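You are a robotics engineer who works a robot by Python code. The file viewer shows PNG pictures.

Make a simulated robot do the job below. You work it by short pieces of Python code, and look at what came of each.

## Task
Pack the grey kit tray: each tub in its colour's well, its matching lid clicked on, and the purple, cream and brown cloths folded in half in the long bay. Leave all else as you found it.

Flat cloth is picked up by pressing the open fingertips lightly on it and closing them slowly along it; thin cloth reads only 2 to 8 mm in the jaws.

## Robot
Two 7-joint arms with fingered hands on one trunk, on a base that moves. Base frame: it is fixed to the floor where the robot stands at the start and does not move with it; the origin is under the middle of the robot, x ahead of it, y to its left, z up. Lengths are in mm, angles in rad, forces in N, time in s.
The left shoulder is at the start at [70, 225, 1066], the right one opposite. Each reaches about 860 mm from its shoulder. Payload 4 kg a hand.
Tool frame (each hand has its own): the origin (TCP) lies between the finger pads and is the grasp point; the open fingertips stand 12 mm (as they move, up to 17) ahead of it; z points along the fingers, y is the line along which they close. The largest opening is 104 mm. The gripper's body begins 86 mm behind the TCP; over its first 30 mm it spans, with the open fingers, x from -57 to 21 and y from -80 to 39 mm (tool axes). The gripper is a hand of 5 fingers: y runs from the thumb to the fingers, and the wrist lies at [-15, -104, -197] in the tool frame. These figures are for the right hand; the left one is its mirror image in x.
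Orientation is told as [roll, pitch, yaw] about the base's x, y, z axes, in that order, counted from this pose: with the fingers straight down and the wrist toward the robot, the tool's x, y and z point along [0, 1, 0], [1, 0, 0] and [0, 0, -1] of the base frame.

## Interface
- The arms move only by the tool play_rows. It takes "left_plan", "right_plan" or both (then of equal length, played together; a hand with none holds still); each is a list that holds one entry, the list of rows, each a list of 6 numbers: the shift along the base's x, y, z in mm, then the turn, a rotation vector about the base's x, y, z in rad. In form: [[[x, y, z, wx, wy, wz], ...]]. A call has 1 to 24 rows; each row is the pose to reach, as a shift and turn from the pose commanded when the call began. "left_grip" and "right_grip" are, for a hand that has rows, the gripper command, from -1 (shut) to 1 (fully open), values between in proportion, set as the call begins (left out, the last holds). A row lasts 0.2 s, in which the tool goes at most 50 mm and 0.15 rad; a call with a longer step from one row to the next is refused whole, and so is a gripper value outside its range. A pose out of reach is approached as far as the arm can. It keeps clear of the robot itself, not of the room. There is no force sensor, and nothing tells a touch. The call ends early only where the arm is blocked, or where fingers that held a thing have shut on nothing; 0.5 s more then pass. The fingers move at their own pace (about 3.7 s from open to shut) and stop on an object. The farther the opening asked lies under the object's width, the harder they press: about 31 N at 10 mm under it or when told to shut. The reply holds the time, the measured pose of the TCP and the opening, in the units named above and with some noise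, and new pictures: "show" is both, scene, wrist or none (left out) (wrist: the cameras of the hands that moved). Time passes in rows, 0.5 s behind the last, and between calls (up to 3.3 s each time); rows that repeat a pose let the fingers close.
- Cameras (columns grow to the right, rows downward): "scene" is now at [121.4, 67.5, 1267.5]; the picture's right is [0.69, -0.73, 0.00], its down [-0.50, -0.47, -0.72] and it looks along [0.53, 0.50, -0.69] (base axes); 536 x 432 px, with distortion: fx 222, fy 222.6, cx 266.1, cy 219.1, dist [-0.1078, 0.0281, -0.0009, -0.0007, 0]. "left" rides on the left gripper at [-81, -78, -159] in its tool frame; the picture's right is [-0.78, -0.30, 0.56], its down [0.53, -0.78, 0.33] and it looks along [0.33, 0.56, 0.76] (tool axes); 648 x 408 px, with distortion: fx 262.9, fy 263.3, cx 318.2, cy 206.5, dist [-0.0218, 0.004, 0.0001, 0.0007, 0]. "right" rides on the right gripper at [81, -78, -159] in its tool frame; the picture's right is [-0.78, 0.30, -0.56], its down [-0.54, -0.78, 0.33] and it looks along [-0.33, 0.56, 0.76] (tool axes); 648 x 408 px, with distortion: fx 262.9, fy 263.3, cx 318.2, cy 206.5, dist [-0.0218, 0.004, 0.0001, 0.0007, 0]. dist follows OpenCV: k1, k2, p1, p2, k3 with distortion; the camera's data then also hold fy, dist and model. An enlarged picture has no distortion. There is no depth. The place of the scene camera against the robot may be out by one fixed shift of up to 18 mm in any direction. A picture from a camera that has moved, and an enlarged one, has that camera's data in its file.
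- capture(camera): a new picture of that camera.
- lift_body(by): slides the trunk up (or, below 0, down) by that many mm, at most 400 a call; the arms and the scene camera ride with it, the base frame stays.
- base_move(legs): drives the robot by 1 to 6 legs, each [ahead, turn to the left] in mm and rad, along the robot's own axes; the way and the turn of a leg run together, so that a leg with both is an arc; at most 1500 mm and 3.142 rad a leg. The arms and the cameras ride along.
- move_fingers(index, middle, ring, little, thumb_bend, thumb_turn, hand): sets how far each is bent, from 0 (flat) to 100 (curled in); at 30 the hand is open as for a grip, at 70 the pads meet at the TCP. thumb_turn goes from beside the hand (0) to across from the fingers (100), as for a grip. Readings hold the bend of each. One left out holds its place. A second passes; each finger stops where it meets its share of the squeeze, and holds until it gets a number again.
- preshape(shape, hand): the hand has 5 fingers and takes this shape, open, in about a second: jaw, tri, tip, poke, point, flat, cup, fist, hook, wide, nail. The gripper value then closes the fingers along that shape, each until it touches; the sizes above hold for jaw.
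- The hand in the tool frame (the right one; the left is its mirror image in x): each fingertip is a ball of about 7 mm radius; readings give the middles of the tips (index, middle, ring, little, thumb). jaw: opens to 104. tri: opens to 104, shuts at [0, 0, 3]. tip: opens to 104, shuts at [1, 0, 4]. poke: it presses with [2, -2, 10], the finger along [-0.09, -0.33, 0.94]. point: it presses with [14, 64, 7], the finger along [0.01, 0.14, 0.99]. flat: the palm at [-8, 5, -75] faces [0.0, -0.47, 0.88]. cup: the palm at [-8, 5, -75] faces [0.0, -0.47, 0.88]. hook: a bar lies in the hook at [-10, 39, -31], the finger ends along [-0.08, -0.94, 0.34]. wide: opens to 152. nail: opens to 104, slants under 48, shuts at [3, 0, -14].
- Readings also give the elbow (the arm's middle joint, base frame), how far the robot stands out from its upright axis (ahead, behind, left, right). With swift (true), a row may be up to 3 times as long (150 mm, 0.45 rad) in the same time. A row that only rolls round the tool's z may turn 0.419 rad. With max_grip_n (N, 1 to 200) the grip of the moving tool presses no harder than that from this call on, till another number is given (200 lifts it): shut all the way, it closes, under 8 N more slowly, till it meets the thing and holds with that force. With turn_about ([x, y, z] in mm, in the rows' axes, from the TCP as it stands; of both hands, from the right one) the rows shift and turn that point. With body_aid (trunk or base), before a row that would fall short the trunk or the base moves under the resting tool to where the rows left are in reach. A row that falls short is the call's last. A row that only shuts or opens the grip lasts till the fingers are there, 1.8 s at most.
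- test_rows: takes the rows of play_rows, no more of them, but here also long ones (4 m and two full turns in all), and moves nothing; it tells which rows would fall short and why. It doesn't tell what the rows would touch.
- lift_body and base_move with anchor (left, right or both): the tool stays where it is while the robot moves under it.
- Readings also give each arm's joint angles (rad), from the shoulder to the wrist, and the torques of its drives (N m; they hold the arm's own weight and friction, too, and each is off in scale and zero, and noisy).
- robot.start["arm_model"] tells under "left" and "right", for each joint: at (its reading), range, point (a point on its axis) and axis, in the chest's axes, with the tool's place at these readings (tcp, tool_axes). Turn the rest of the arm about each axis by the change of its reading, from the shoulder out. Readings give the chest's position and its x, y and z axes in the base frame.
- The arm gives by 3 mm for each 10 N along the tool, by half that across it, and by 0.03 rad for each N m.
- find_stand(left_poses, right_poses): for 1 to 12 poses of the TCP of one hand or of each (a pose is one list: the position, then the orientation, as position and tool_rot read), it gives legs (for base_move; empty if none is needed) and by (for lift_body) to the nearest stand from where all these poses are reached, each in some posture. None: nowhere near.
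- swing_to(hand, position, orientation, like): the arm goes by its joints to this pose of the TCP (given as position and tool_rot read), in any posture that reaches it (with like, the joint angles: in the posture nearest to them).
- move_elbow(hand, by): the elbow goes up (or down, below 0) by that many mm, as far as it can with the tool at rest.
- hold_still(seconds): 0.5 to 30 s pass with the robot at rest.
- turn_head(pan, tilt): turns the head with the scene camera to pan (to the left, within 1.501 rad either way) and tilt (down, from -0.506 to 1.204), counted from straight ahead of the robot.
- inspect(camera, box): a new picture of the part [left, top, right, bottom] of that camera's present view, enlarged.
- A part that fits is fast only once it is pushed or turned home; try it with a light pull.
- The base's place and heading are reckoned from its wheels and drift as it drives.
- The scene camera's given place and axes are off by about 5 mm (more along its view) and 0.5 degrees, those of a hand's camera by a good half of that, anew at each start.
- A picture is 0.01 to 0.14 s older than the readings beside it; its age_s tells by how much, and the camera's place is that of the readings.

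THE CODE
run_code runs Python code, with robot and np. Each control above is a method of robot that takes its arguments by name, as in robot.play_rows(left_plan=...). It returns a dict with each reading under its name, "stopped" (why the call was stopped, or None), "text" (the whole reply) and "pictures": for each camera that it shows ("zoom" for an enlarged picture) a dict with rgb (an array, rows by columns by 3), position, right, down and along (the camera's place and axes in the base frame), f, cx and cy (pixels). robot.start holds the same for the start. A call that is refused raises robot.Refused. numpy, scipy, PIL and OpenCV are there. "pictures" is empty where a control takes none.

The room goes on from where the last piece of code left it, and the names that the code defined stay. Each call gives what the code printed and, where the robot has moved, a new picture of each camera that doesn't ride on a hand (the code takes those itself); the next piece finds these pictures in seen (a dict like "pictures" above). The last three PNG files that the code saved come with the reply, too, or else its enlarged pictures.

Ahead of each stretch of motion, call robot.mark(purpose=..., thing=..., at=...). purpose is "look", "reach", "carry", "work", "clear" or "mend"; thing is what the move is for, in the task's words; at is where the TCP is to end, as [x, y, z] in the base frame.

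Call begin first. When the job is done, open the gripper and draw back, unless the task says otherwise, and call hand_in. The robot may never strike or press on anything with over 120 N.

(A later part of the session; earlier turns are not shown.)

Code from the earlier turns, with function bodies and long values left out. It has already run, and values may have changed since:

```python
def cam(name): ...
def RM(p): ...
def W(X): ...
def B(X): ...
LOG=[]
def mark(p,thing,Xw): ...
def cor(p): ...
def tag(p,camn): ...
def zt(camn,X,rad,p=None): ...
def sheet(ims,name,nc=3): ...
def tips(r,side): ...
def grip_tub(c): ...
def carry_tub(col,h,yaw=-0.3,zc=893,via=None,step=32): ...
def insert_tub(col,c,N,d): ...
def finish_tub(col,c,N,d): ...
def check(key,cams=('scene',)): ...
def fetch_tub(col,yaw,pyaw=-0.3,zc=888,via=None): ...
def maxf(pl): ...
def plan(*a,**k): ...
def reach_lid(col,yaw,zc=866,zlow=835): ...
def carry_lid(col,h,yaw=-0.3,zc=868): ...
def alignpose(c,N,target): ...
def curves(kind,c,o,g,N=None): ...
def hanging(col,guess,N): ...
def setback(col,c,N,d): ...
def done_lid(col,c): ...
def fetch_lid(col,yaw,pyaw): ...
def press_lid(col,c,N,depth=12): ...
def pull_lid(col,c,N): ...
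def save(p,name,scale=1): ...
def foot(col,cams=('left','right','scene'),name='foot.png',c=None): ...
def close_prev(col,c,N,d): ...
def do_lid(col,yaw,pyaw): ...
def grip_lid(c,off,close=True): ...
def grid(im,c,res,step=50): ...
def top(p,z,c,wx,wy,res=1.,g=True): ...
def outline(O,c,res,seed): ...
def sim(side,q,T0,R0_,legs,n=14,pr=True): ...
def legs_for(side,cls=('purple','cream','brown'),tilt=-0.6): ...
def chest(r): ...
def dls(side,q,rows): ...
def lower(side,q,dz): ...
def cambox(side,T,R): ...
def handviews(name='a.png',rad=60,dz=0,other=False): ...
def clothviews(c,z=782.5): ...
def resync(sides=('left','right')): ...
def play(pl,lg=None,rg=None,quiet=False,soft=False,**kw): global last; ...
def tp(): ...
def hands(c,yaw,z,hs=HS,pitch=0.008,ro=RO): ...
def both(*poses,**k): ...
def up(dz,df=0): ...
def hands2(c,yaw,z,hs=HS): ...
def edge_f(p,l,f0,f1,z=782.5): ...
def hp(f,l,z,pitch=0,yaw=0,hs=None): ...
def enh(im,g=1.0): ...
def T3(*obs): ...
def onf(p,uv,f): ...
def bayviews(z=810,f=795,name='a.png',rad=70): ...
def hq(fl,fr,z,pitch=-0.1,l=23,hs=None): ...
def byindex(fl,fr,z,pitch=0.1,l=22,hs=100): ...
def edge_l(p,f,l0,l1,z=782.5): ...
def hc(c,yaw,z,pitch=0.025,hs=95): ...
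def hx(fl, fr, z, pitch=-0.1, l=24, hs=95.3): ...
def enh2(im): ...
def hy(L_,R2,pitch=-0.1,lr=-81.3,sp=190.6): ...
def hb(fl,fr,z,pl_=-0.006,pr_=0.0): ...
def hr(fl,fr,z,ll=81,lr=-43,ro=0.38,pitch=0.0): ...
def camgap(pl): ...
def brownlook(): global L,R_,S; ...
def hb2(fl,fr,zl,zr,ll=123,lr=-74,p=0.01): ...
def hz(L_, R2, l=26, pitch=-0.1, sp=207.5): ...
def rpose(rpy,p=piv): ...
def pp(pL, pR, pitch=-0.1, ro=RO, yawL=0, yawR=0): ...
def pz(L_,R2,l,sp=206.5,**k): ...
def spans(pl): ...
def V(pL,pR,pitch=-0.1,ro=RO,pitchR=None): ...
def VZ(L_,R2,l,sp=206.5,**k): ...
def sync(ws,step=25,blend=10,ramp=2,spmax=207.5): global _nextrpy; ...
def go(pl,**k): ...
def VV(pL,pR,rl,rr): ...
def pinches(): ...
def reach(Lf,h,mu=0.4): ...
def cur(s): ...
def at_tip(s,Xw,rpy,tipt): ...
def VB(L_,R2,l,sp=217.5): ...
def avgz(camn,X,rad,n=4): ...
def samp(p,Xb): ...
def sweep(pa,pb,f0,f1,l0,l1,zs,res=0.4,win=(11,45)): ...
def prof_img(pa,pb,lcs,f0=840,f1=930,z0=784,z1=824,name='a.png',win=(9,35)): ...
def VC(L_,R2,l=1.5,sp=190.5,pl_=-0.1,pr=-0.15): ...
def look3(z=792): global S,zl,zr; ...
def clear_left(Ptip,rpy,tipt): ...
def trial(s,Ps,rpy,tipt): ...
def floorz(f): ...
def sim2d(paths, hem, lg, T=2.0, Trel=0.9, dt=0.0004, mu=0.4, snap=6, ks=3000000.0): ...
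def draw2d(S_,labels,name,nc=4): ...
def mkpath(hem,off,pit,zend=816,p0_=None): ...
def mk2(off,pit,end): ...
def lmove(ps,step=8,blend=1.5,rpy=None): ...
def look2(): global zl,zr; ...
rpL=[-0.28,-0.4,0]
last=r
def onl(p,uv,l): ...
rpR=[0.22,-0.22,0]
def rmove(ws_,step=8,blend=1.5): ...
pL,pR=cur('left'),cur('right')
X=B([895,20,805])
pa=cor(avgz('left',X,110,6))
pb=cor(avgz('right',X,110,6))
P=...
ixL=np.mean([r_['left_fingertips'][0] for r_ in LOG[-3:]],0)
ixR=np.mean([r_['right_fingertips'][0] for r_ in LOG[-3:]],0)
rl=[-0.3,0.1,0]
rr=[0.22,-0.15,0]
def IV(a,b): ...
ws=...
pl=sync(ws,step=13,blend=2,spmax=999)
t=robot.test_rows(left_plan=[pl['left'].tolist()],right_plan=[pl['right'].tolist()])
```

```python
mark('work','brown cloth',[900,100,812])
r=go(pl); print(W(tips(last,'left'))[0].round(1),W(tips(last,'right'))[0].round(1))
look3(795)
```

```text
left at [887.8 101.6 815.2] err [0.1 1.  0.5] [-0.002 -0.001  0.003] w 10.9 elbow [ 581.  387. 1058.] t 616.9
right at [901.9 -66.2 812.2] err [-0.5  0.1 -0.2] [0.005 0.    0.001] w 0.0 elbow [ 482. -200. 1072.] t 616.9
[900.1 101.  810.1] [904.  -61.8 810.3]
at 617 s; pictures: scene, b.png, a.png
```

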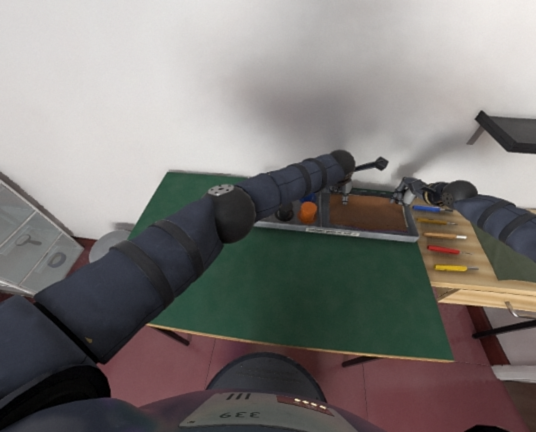

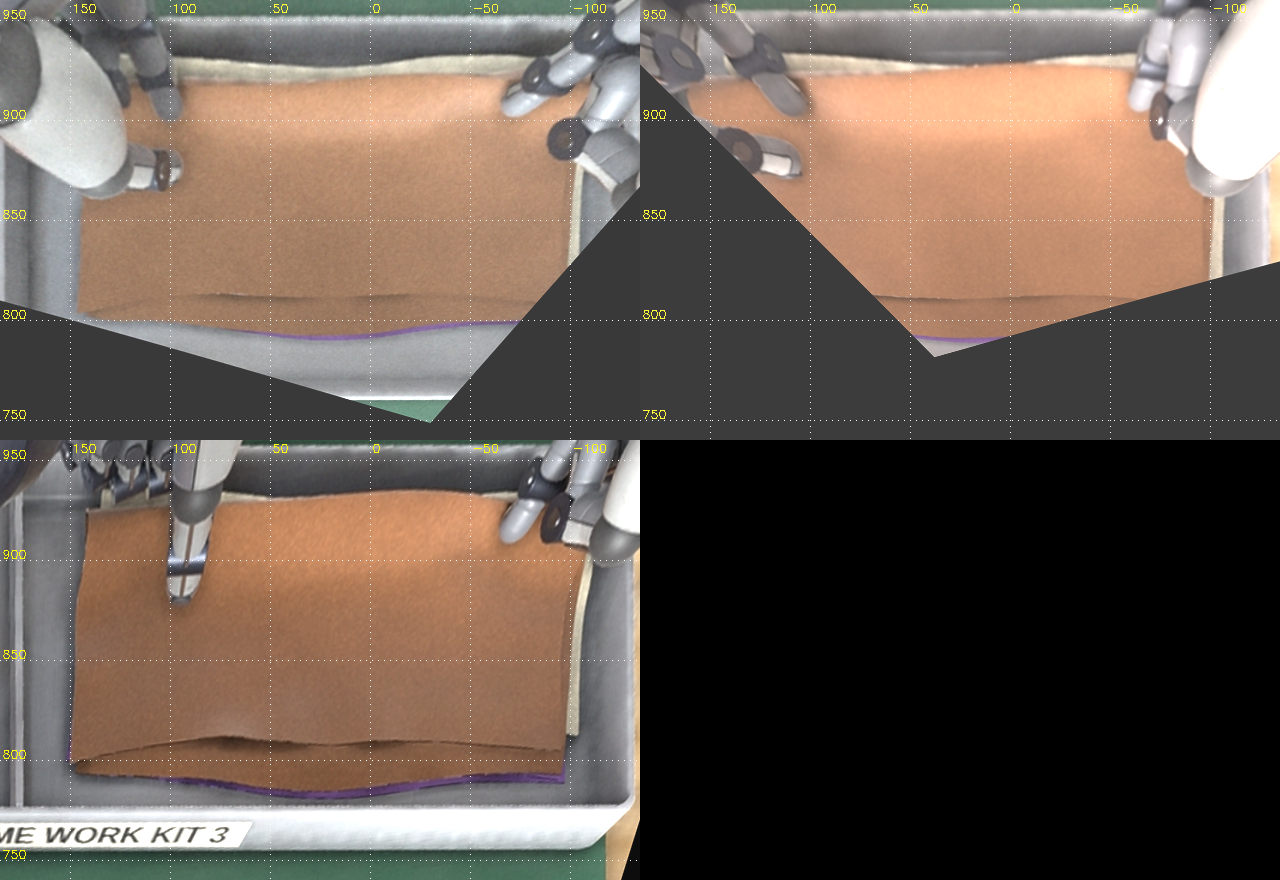

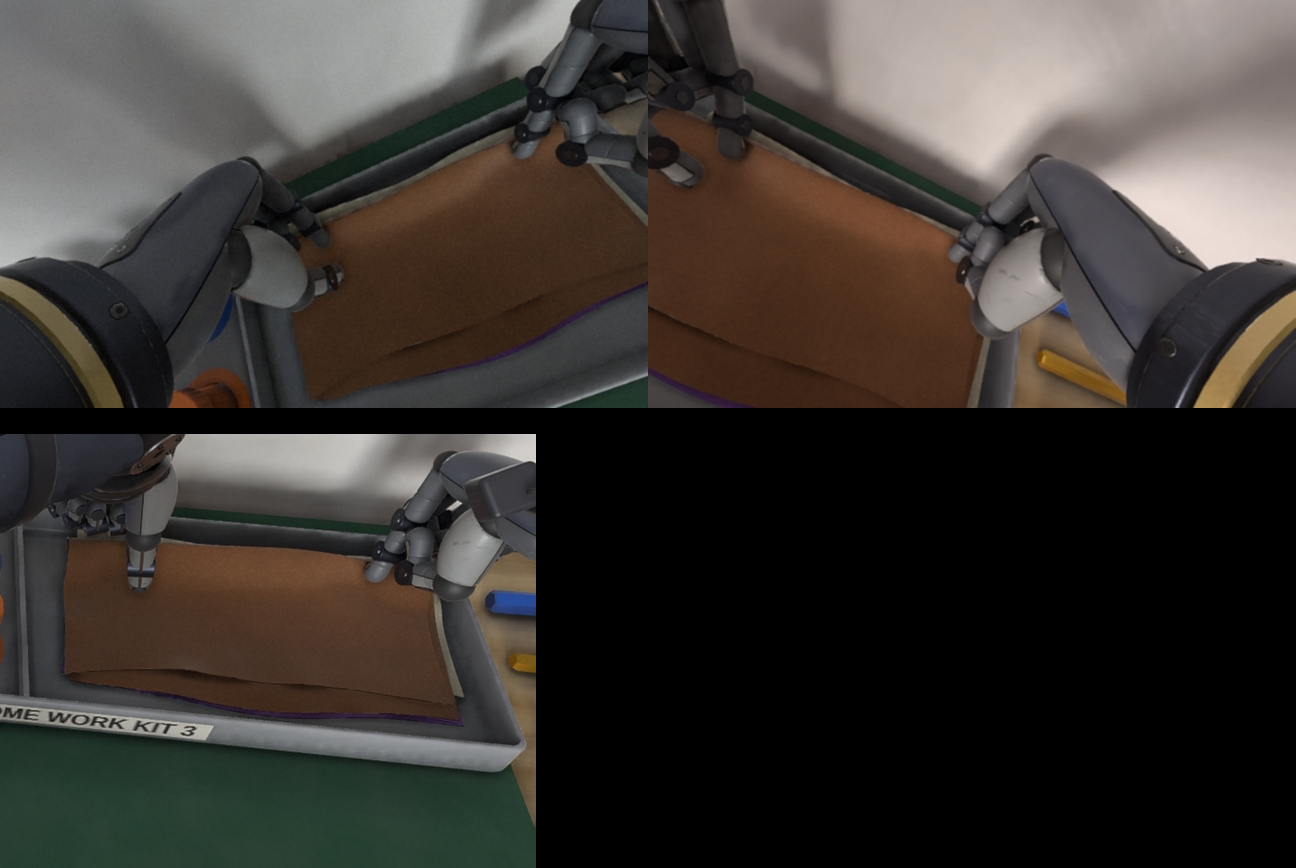

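```python
ws=[IV((905,806),(908,806))]
p1=sync(ws,step=4,blend=1,spmax=999)
mark('work','brown cloth',[905,100,808])
r=go(p1)
pL,pR=cur('left'),cur('right')
ws=[VV(pL+[1,0,25],pR+[1,0,25],rl,rr),VV([860,125,900],[855,-108,900],[-0.22,-0.05,0],[0.22,-0.1,0])]
pl=sync(ws,step=18,blend=6,spmax=999); print(len(pl['left']),camgap(pl),maxf(pl))
mark('clear','brown cloth',[860,125,900])
r=go(pl)
look3(793)
X=B([895,20,805]);pa=cor(avgz('left',X,110,6));pb=cor(avgz('right',X,110,6))
prof_img(pa,pb,[100,40,-20,-75],850,945,784,830,name='prof.png')
```

```text
left at [892.1 101.3 811.6] err [-0.6  0.7  0.4] [-0.002 -0.001  0.003] w 10.9 elbow [ 581.  377. 1074.] t 618.3
right at [905.7 -66.2 808.4] err [-0.7  0.1  0. ] [ 0.007 -0.    -0.   ] w 0.0 elbow [ 486. -196. 1070.] t 618.3
9 [27. 27. 33. 42. 52. 61. 71. 77. 80.] 960.9556294344072
left at [862.7 127.5 905.3] err [-0.1  0.8  1.6] [-0.002  0.001  0.003] w 10.9 elbow [ 614.  464. 1120.] t 620.6
right at [ 855.9 -109.3  904.6] err [-0.4 -0.4  0.2] [ 0.002 -0.008  0.004] w 0.0 elbow [ 431. -239. 1117.] t 620.6
at 621 s; pictures: scene, b.png, a.png, prof.png
```

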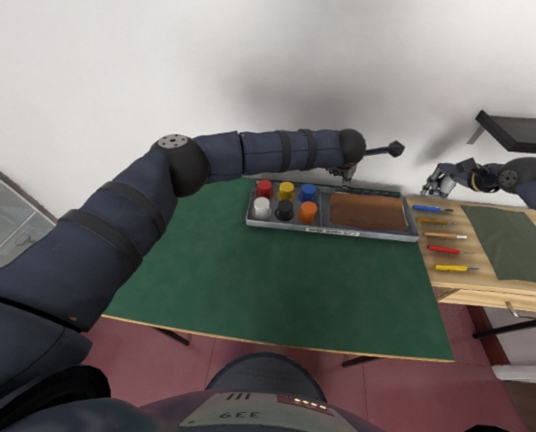

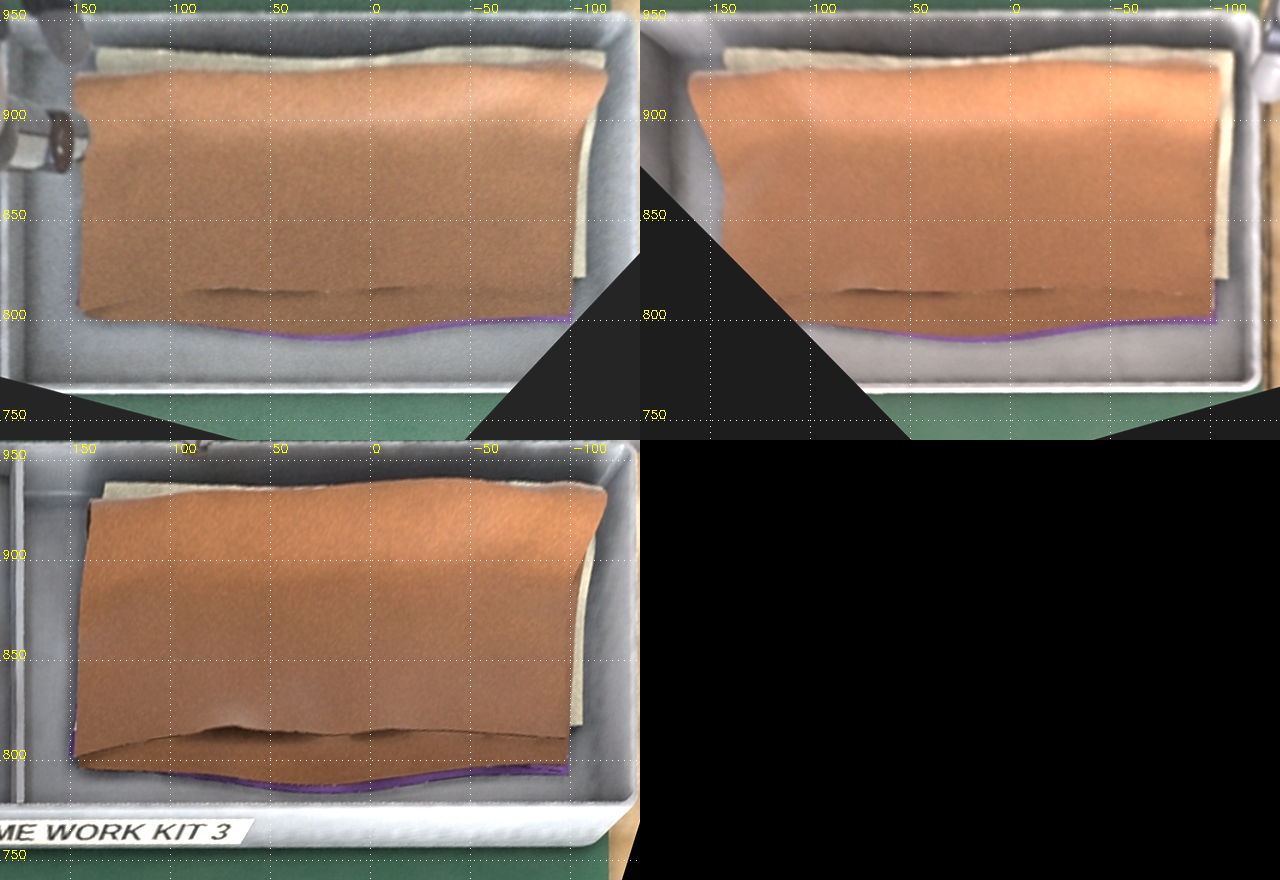

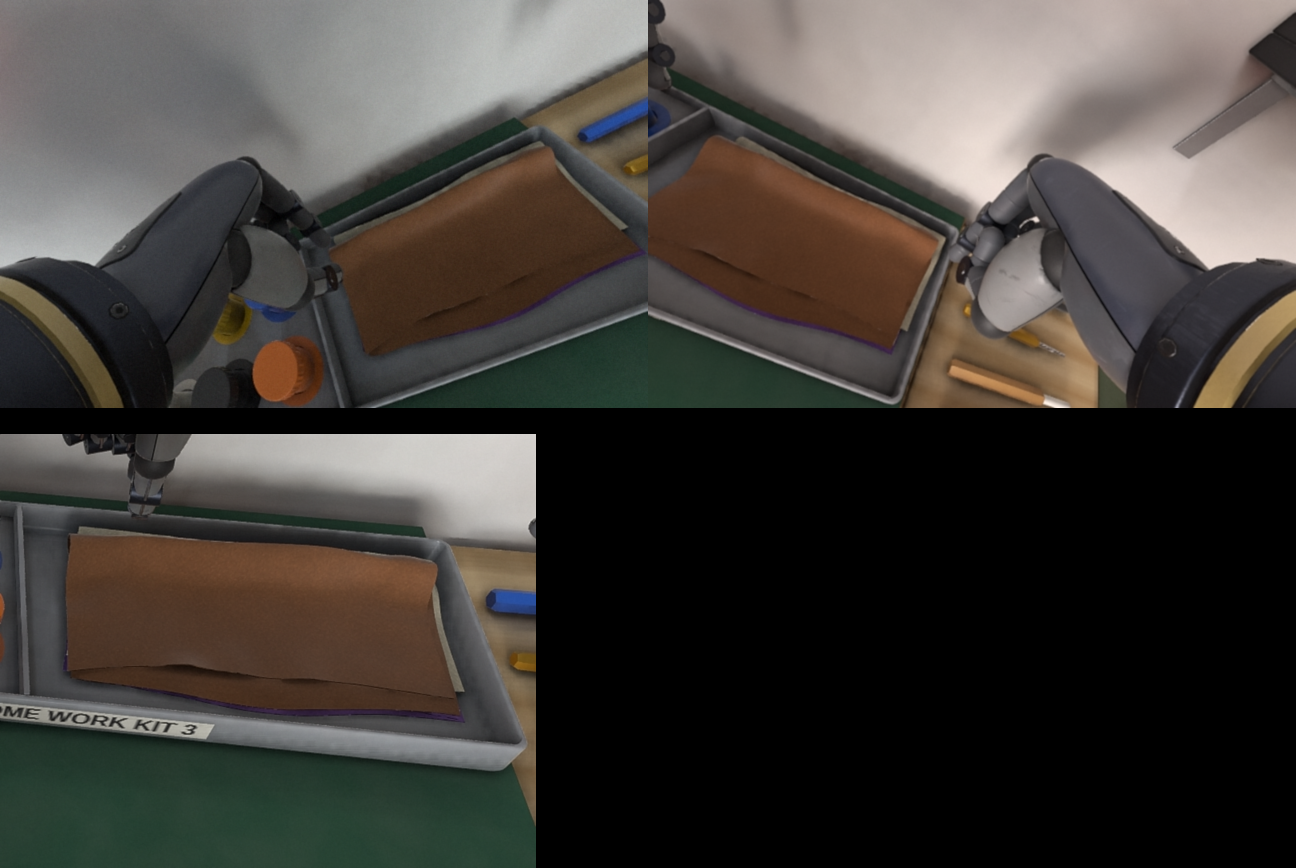

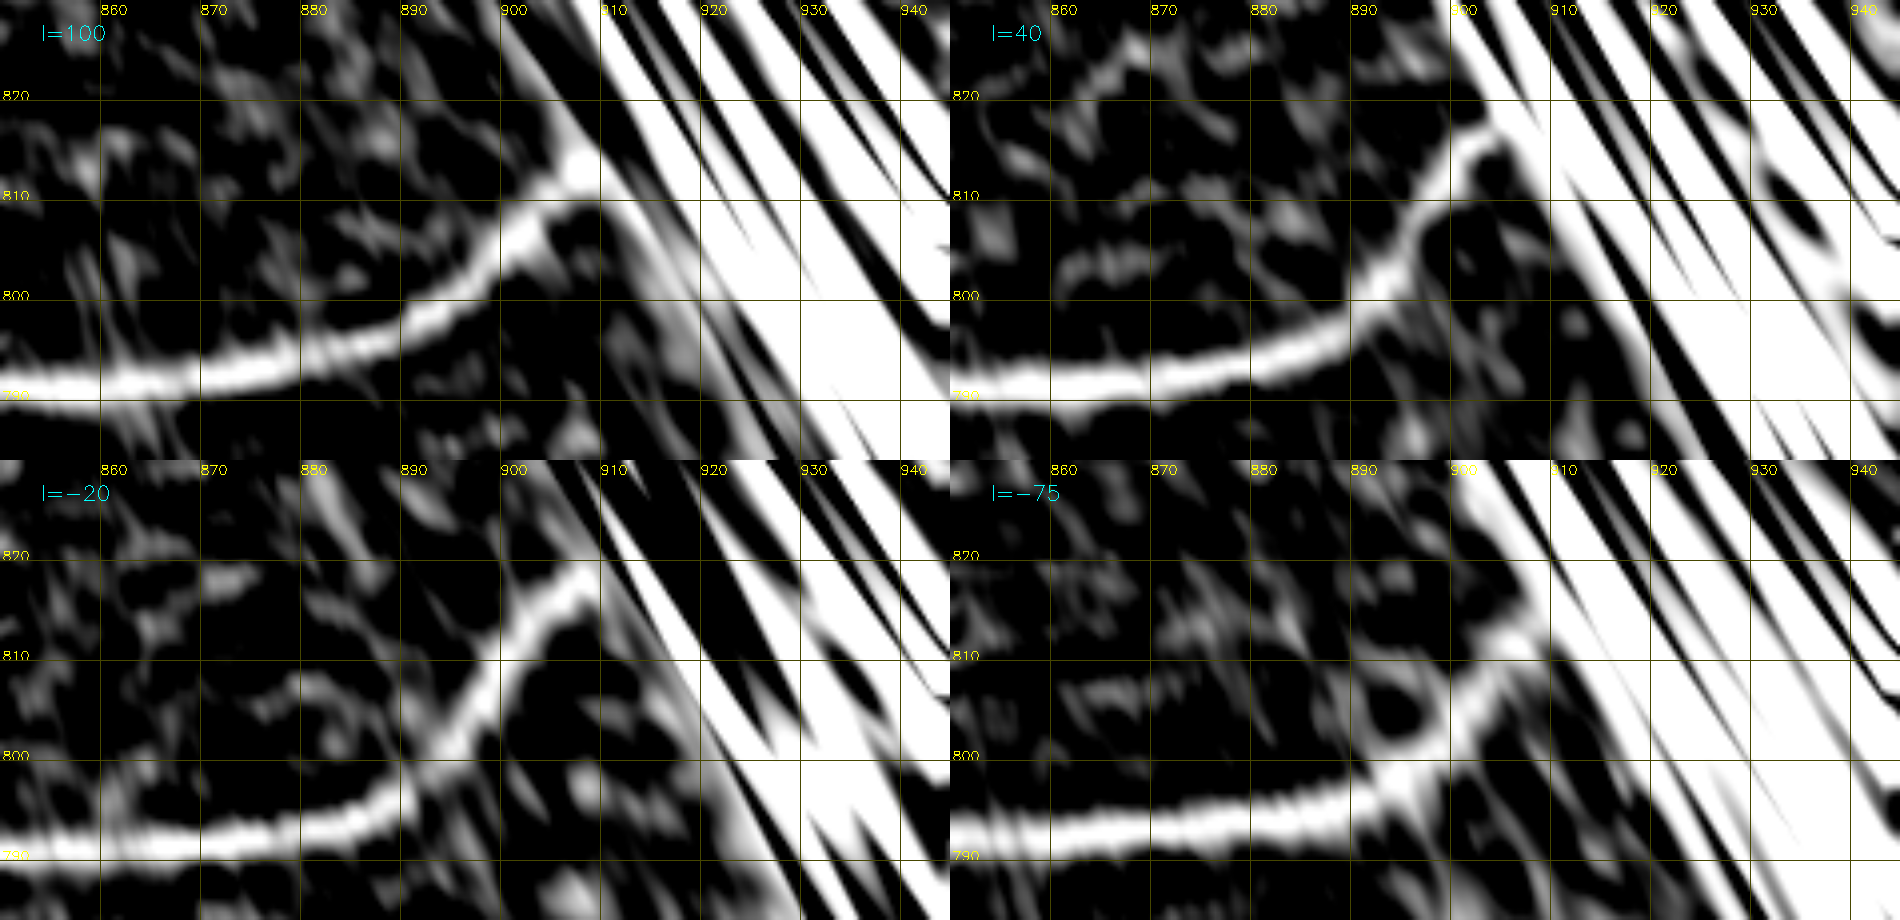

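```python
print(W(np.array(last['chest_position'])) if 'chest_position' in last else [k for k in last if 'chest' in k])
ws=[VV([790,170,960],[770,-125,955],[-0.2,-0.15,0],[0.15,-0.15,0]),VV([690,230,990],[660,-140,985],[-0.15,-0.3,0],[0.1,-0.25,0])]
pl=sync(ws,step=32,blend=12,spmax=999); print(len(pl['left']),camgap(pl),maxf(pl))
t=robot.test_rows(left_plan=[pl['left'].tolist()],right_plan=[pl['right'].tolist()]); print(t['text'][:300])
```

```text
['chest position', 'chest axes']
9 [ 85.  94. 108. 121. 136. 151. 166. 175. 180.] 918.677457017312
every row is in reach
left fingertips at the last pose, as now bent (base frame): [[571.0, 475.0, 995.0], [536.0, 479.0, 1037.0], [525.0, 493.0, 1041.0], [519.0, 503.0, 1045.0], [545.0, 465.0, 988.0]]
right fingertips at the last pose, as now bent (base frame): [[666.0, 116.0, 988.0], [657.0, 94.0,
at 621 s; pictures: scene
```

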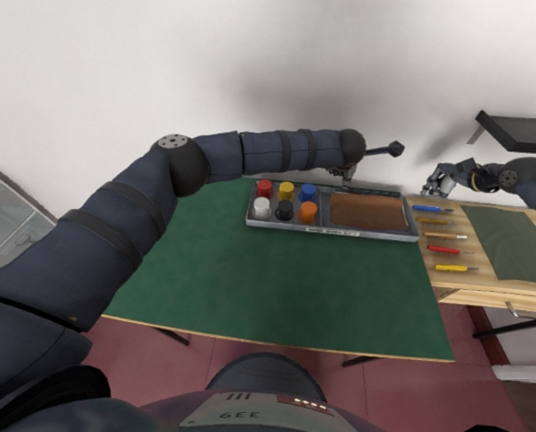

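```python
St=zt('scene',B([850,290,815]),130); Sa=zt('scene',B([850,140,800]),300)
mark('clear','brown cloth',[690,230,990])
r=go(pl,lg=104,rg=104)
print(r['left_shape'],r['right_shape'],r['left_gripper_width'],r['right_gripper_width'],r['right_bend'])
zl=tag(cam('left'),'left');zr=tag(cam('right'),'right')
sheet([St['rgb'],Sa['rgb'],zl['rgb'],zr['rgb']],'a.png',2)
save(robot.start['pictures']['scene']['rgb'],'start.png')
```

```text
left at [691.1 232.4 995.2] err [-0.6  0.9  0.8] [-0.002 -0.    -0.   ] w 98.7 elbow [ 611.  577. 1174.] t 622.8
right at [ 659.8 -140.   989.4] err [-0.7  0.4 -0.2] [ 0.001 -0.005  0.006] w 0.0 elbow [ 212. -261. 1171.] t 622.8
tip poke 98.7 0.0 [71.0, 93.0, 95.0, 96.0, 100.0, 100.0]
at 623 s; pictures: scene, a.png, start.png
```

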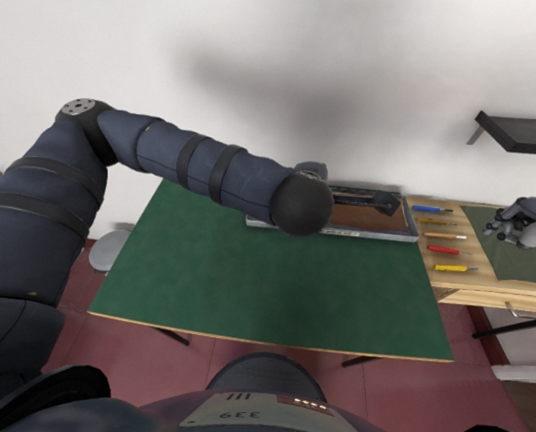

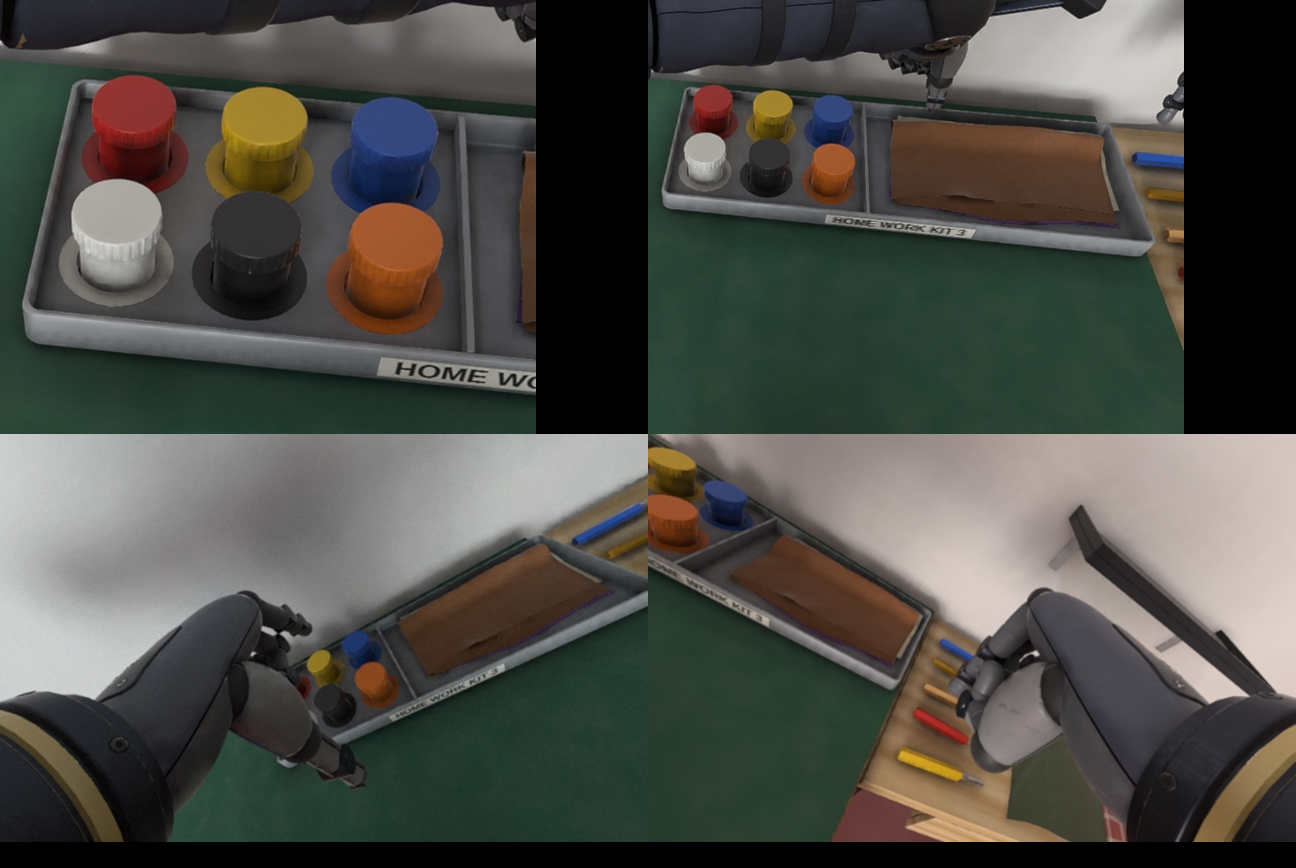

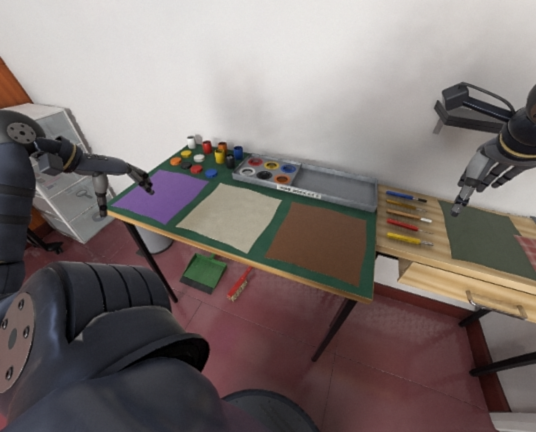

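```python
mark('clear','brown cloth',cur('right'))
r=robot.preshape(shape='jaw',hand='right'); last=r
print(r['stopped'],r['right_shape'],r['right_gripper_width'],r['left_gripper_width'])
zl=zt('left',B([855,25,800]),170);zr=zt('right',B([855,25,800]),170)
sheet([enh(top(p,793,(850,25),320,220,0.5)) for p in (zl,zr)]+[zl['rgb'],zr['rgb']],'b.png',2)
```

```text
None jaw 97.0 98.7
at 624 s; pictures: scene, b.png
```

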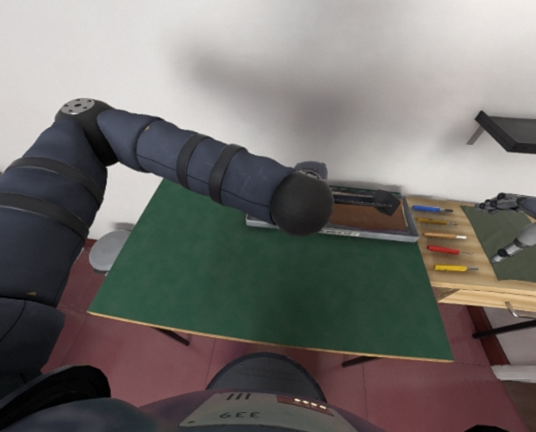

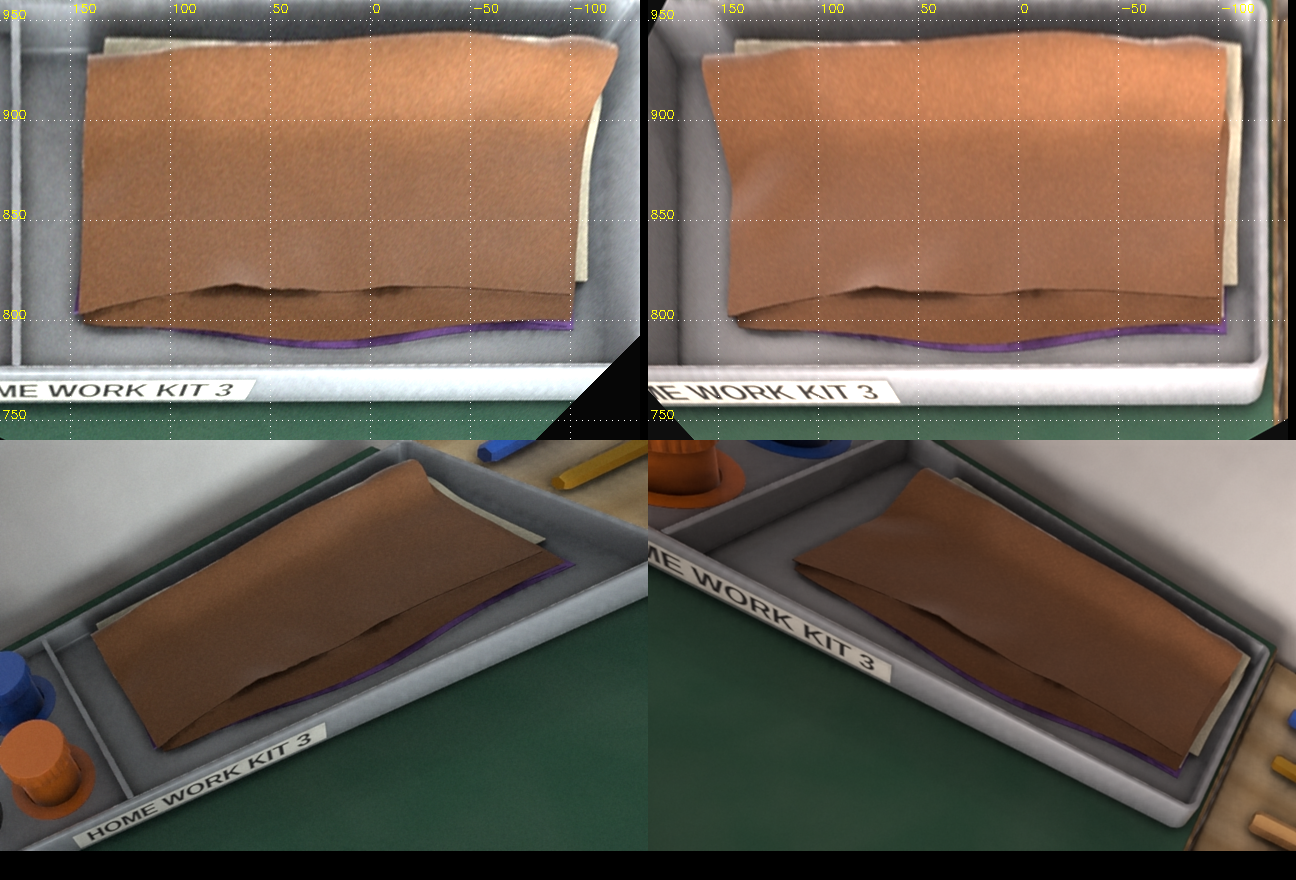

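Request:
hand_in()

```text
Handed in.
```

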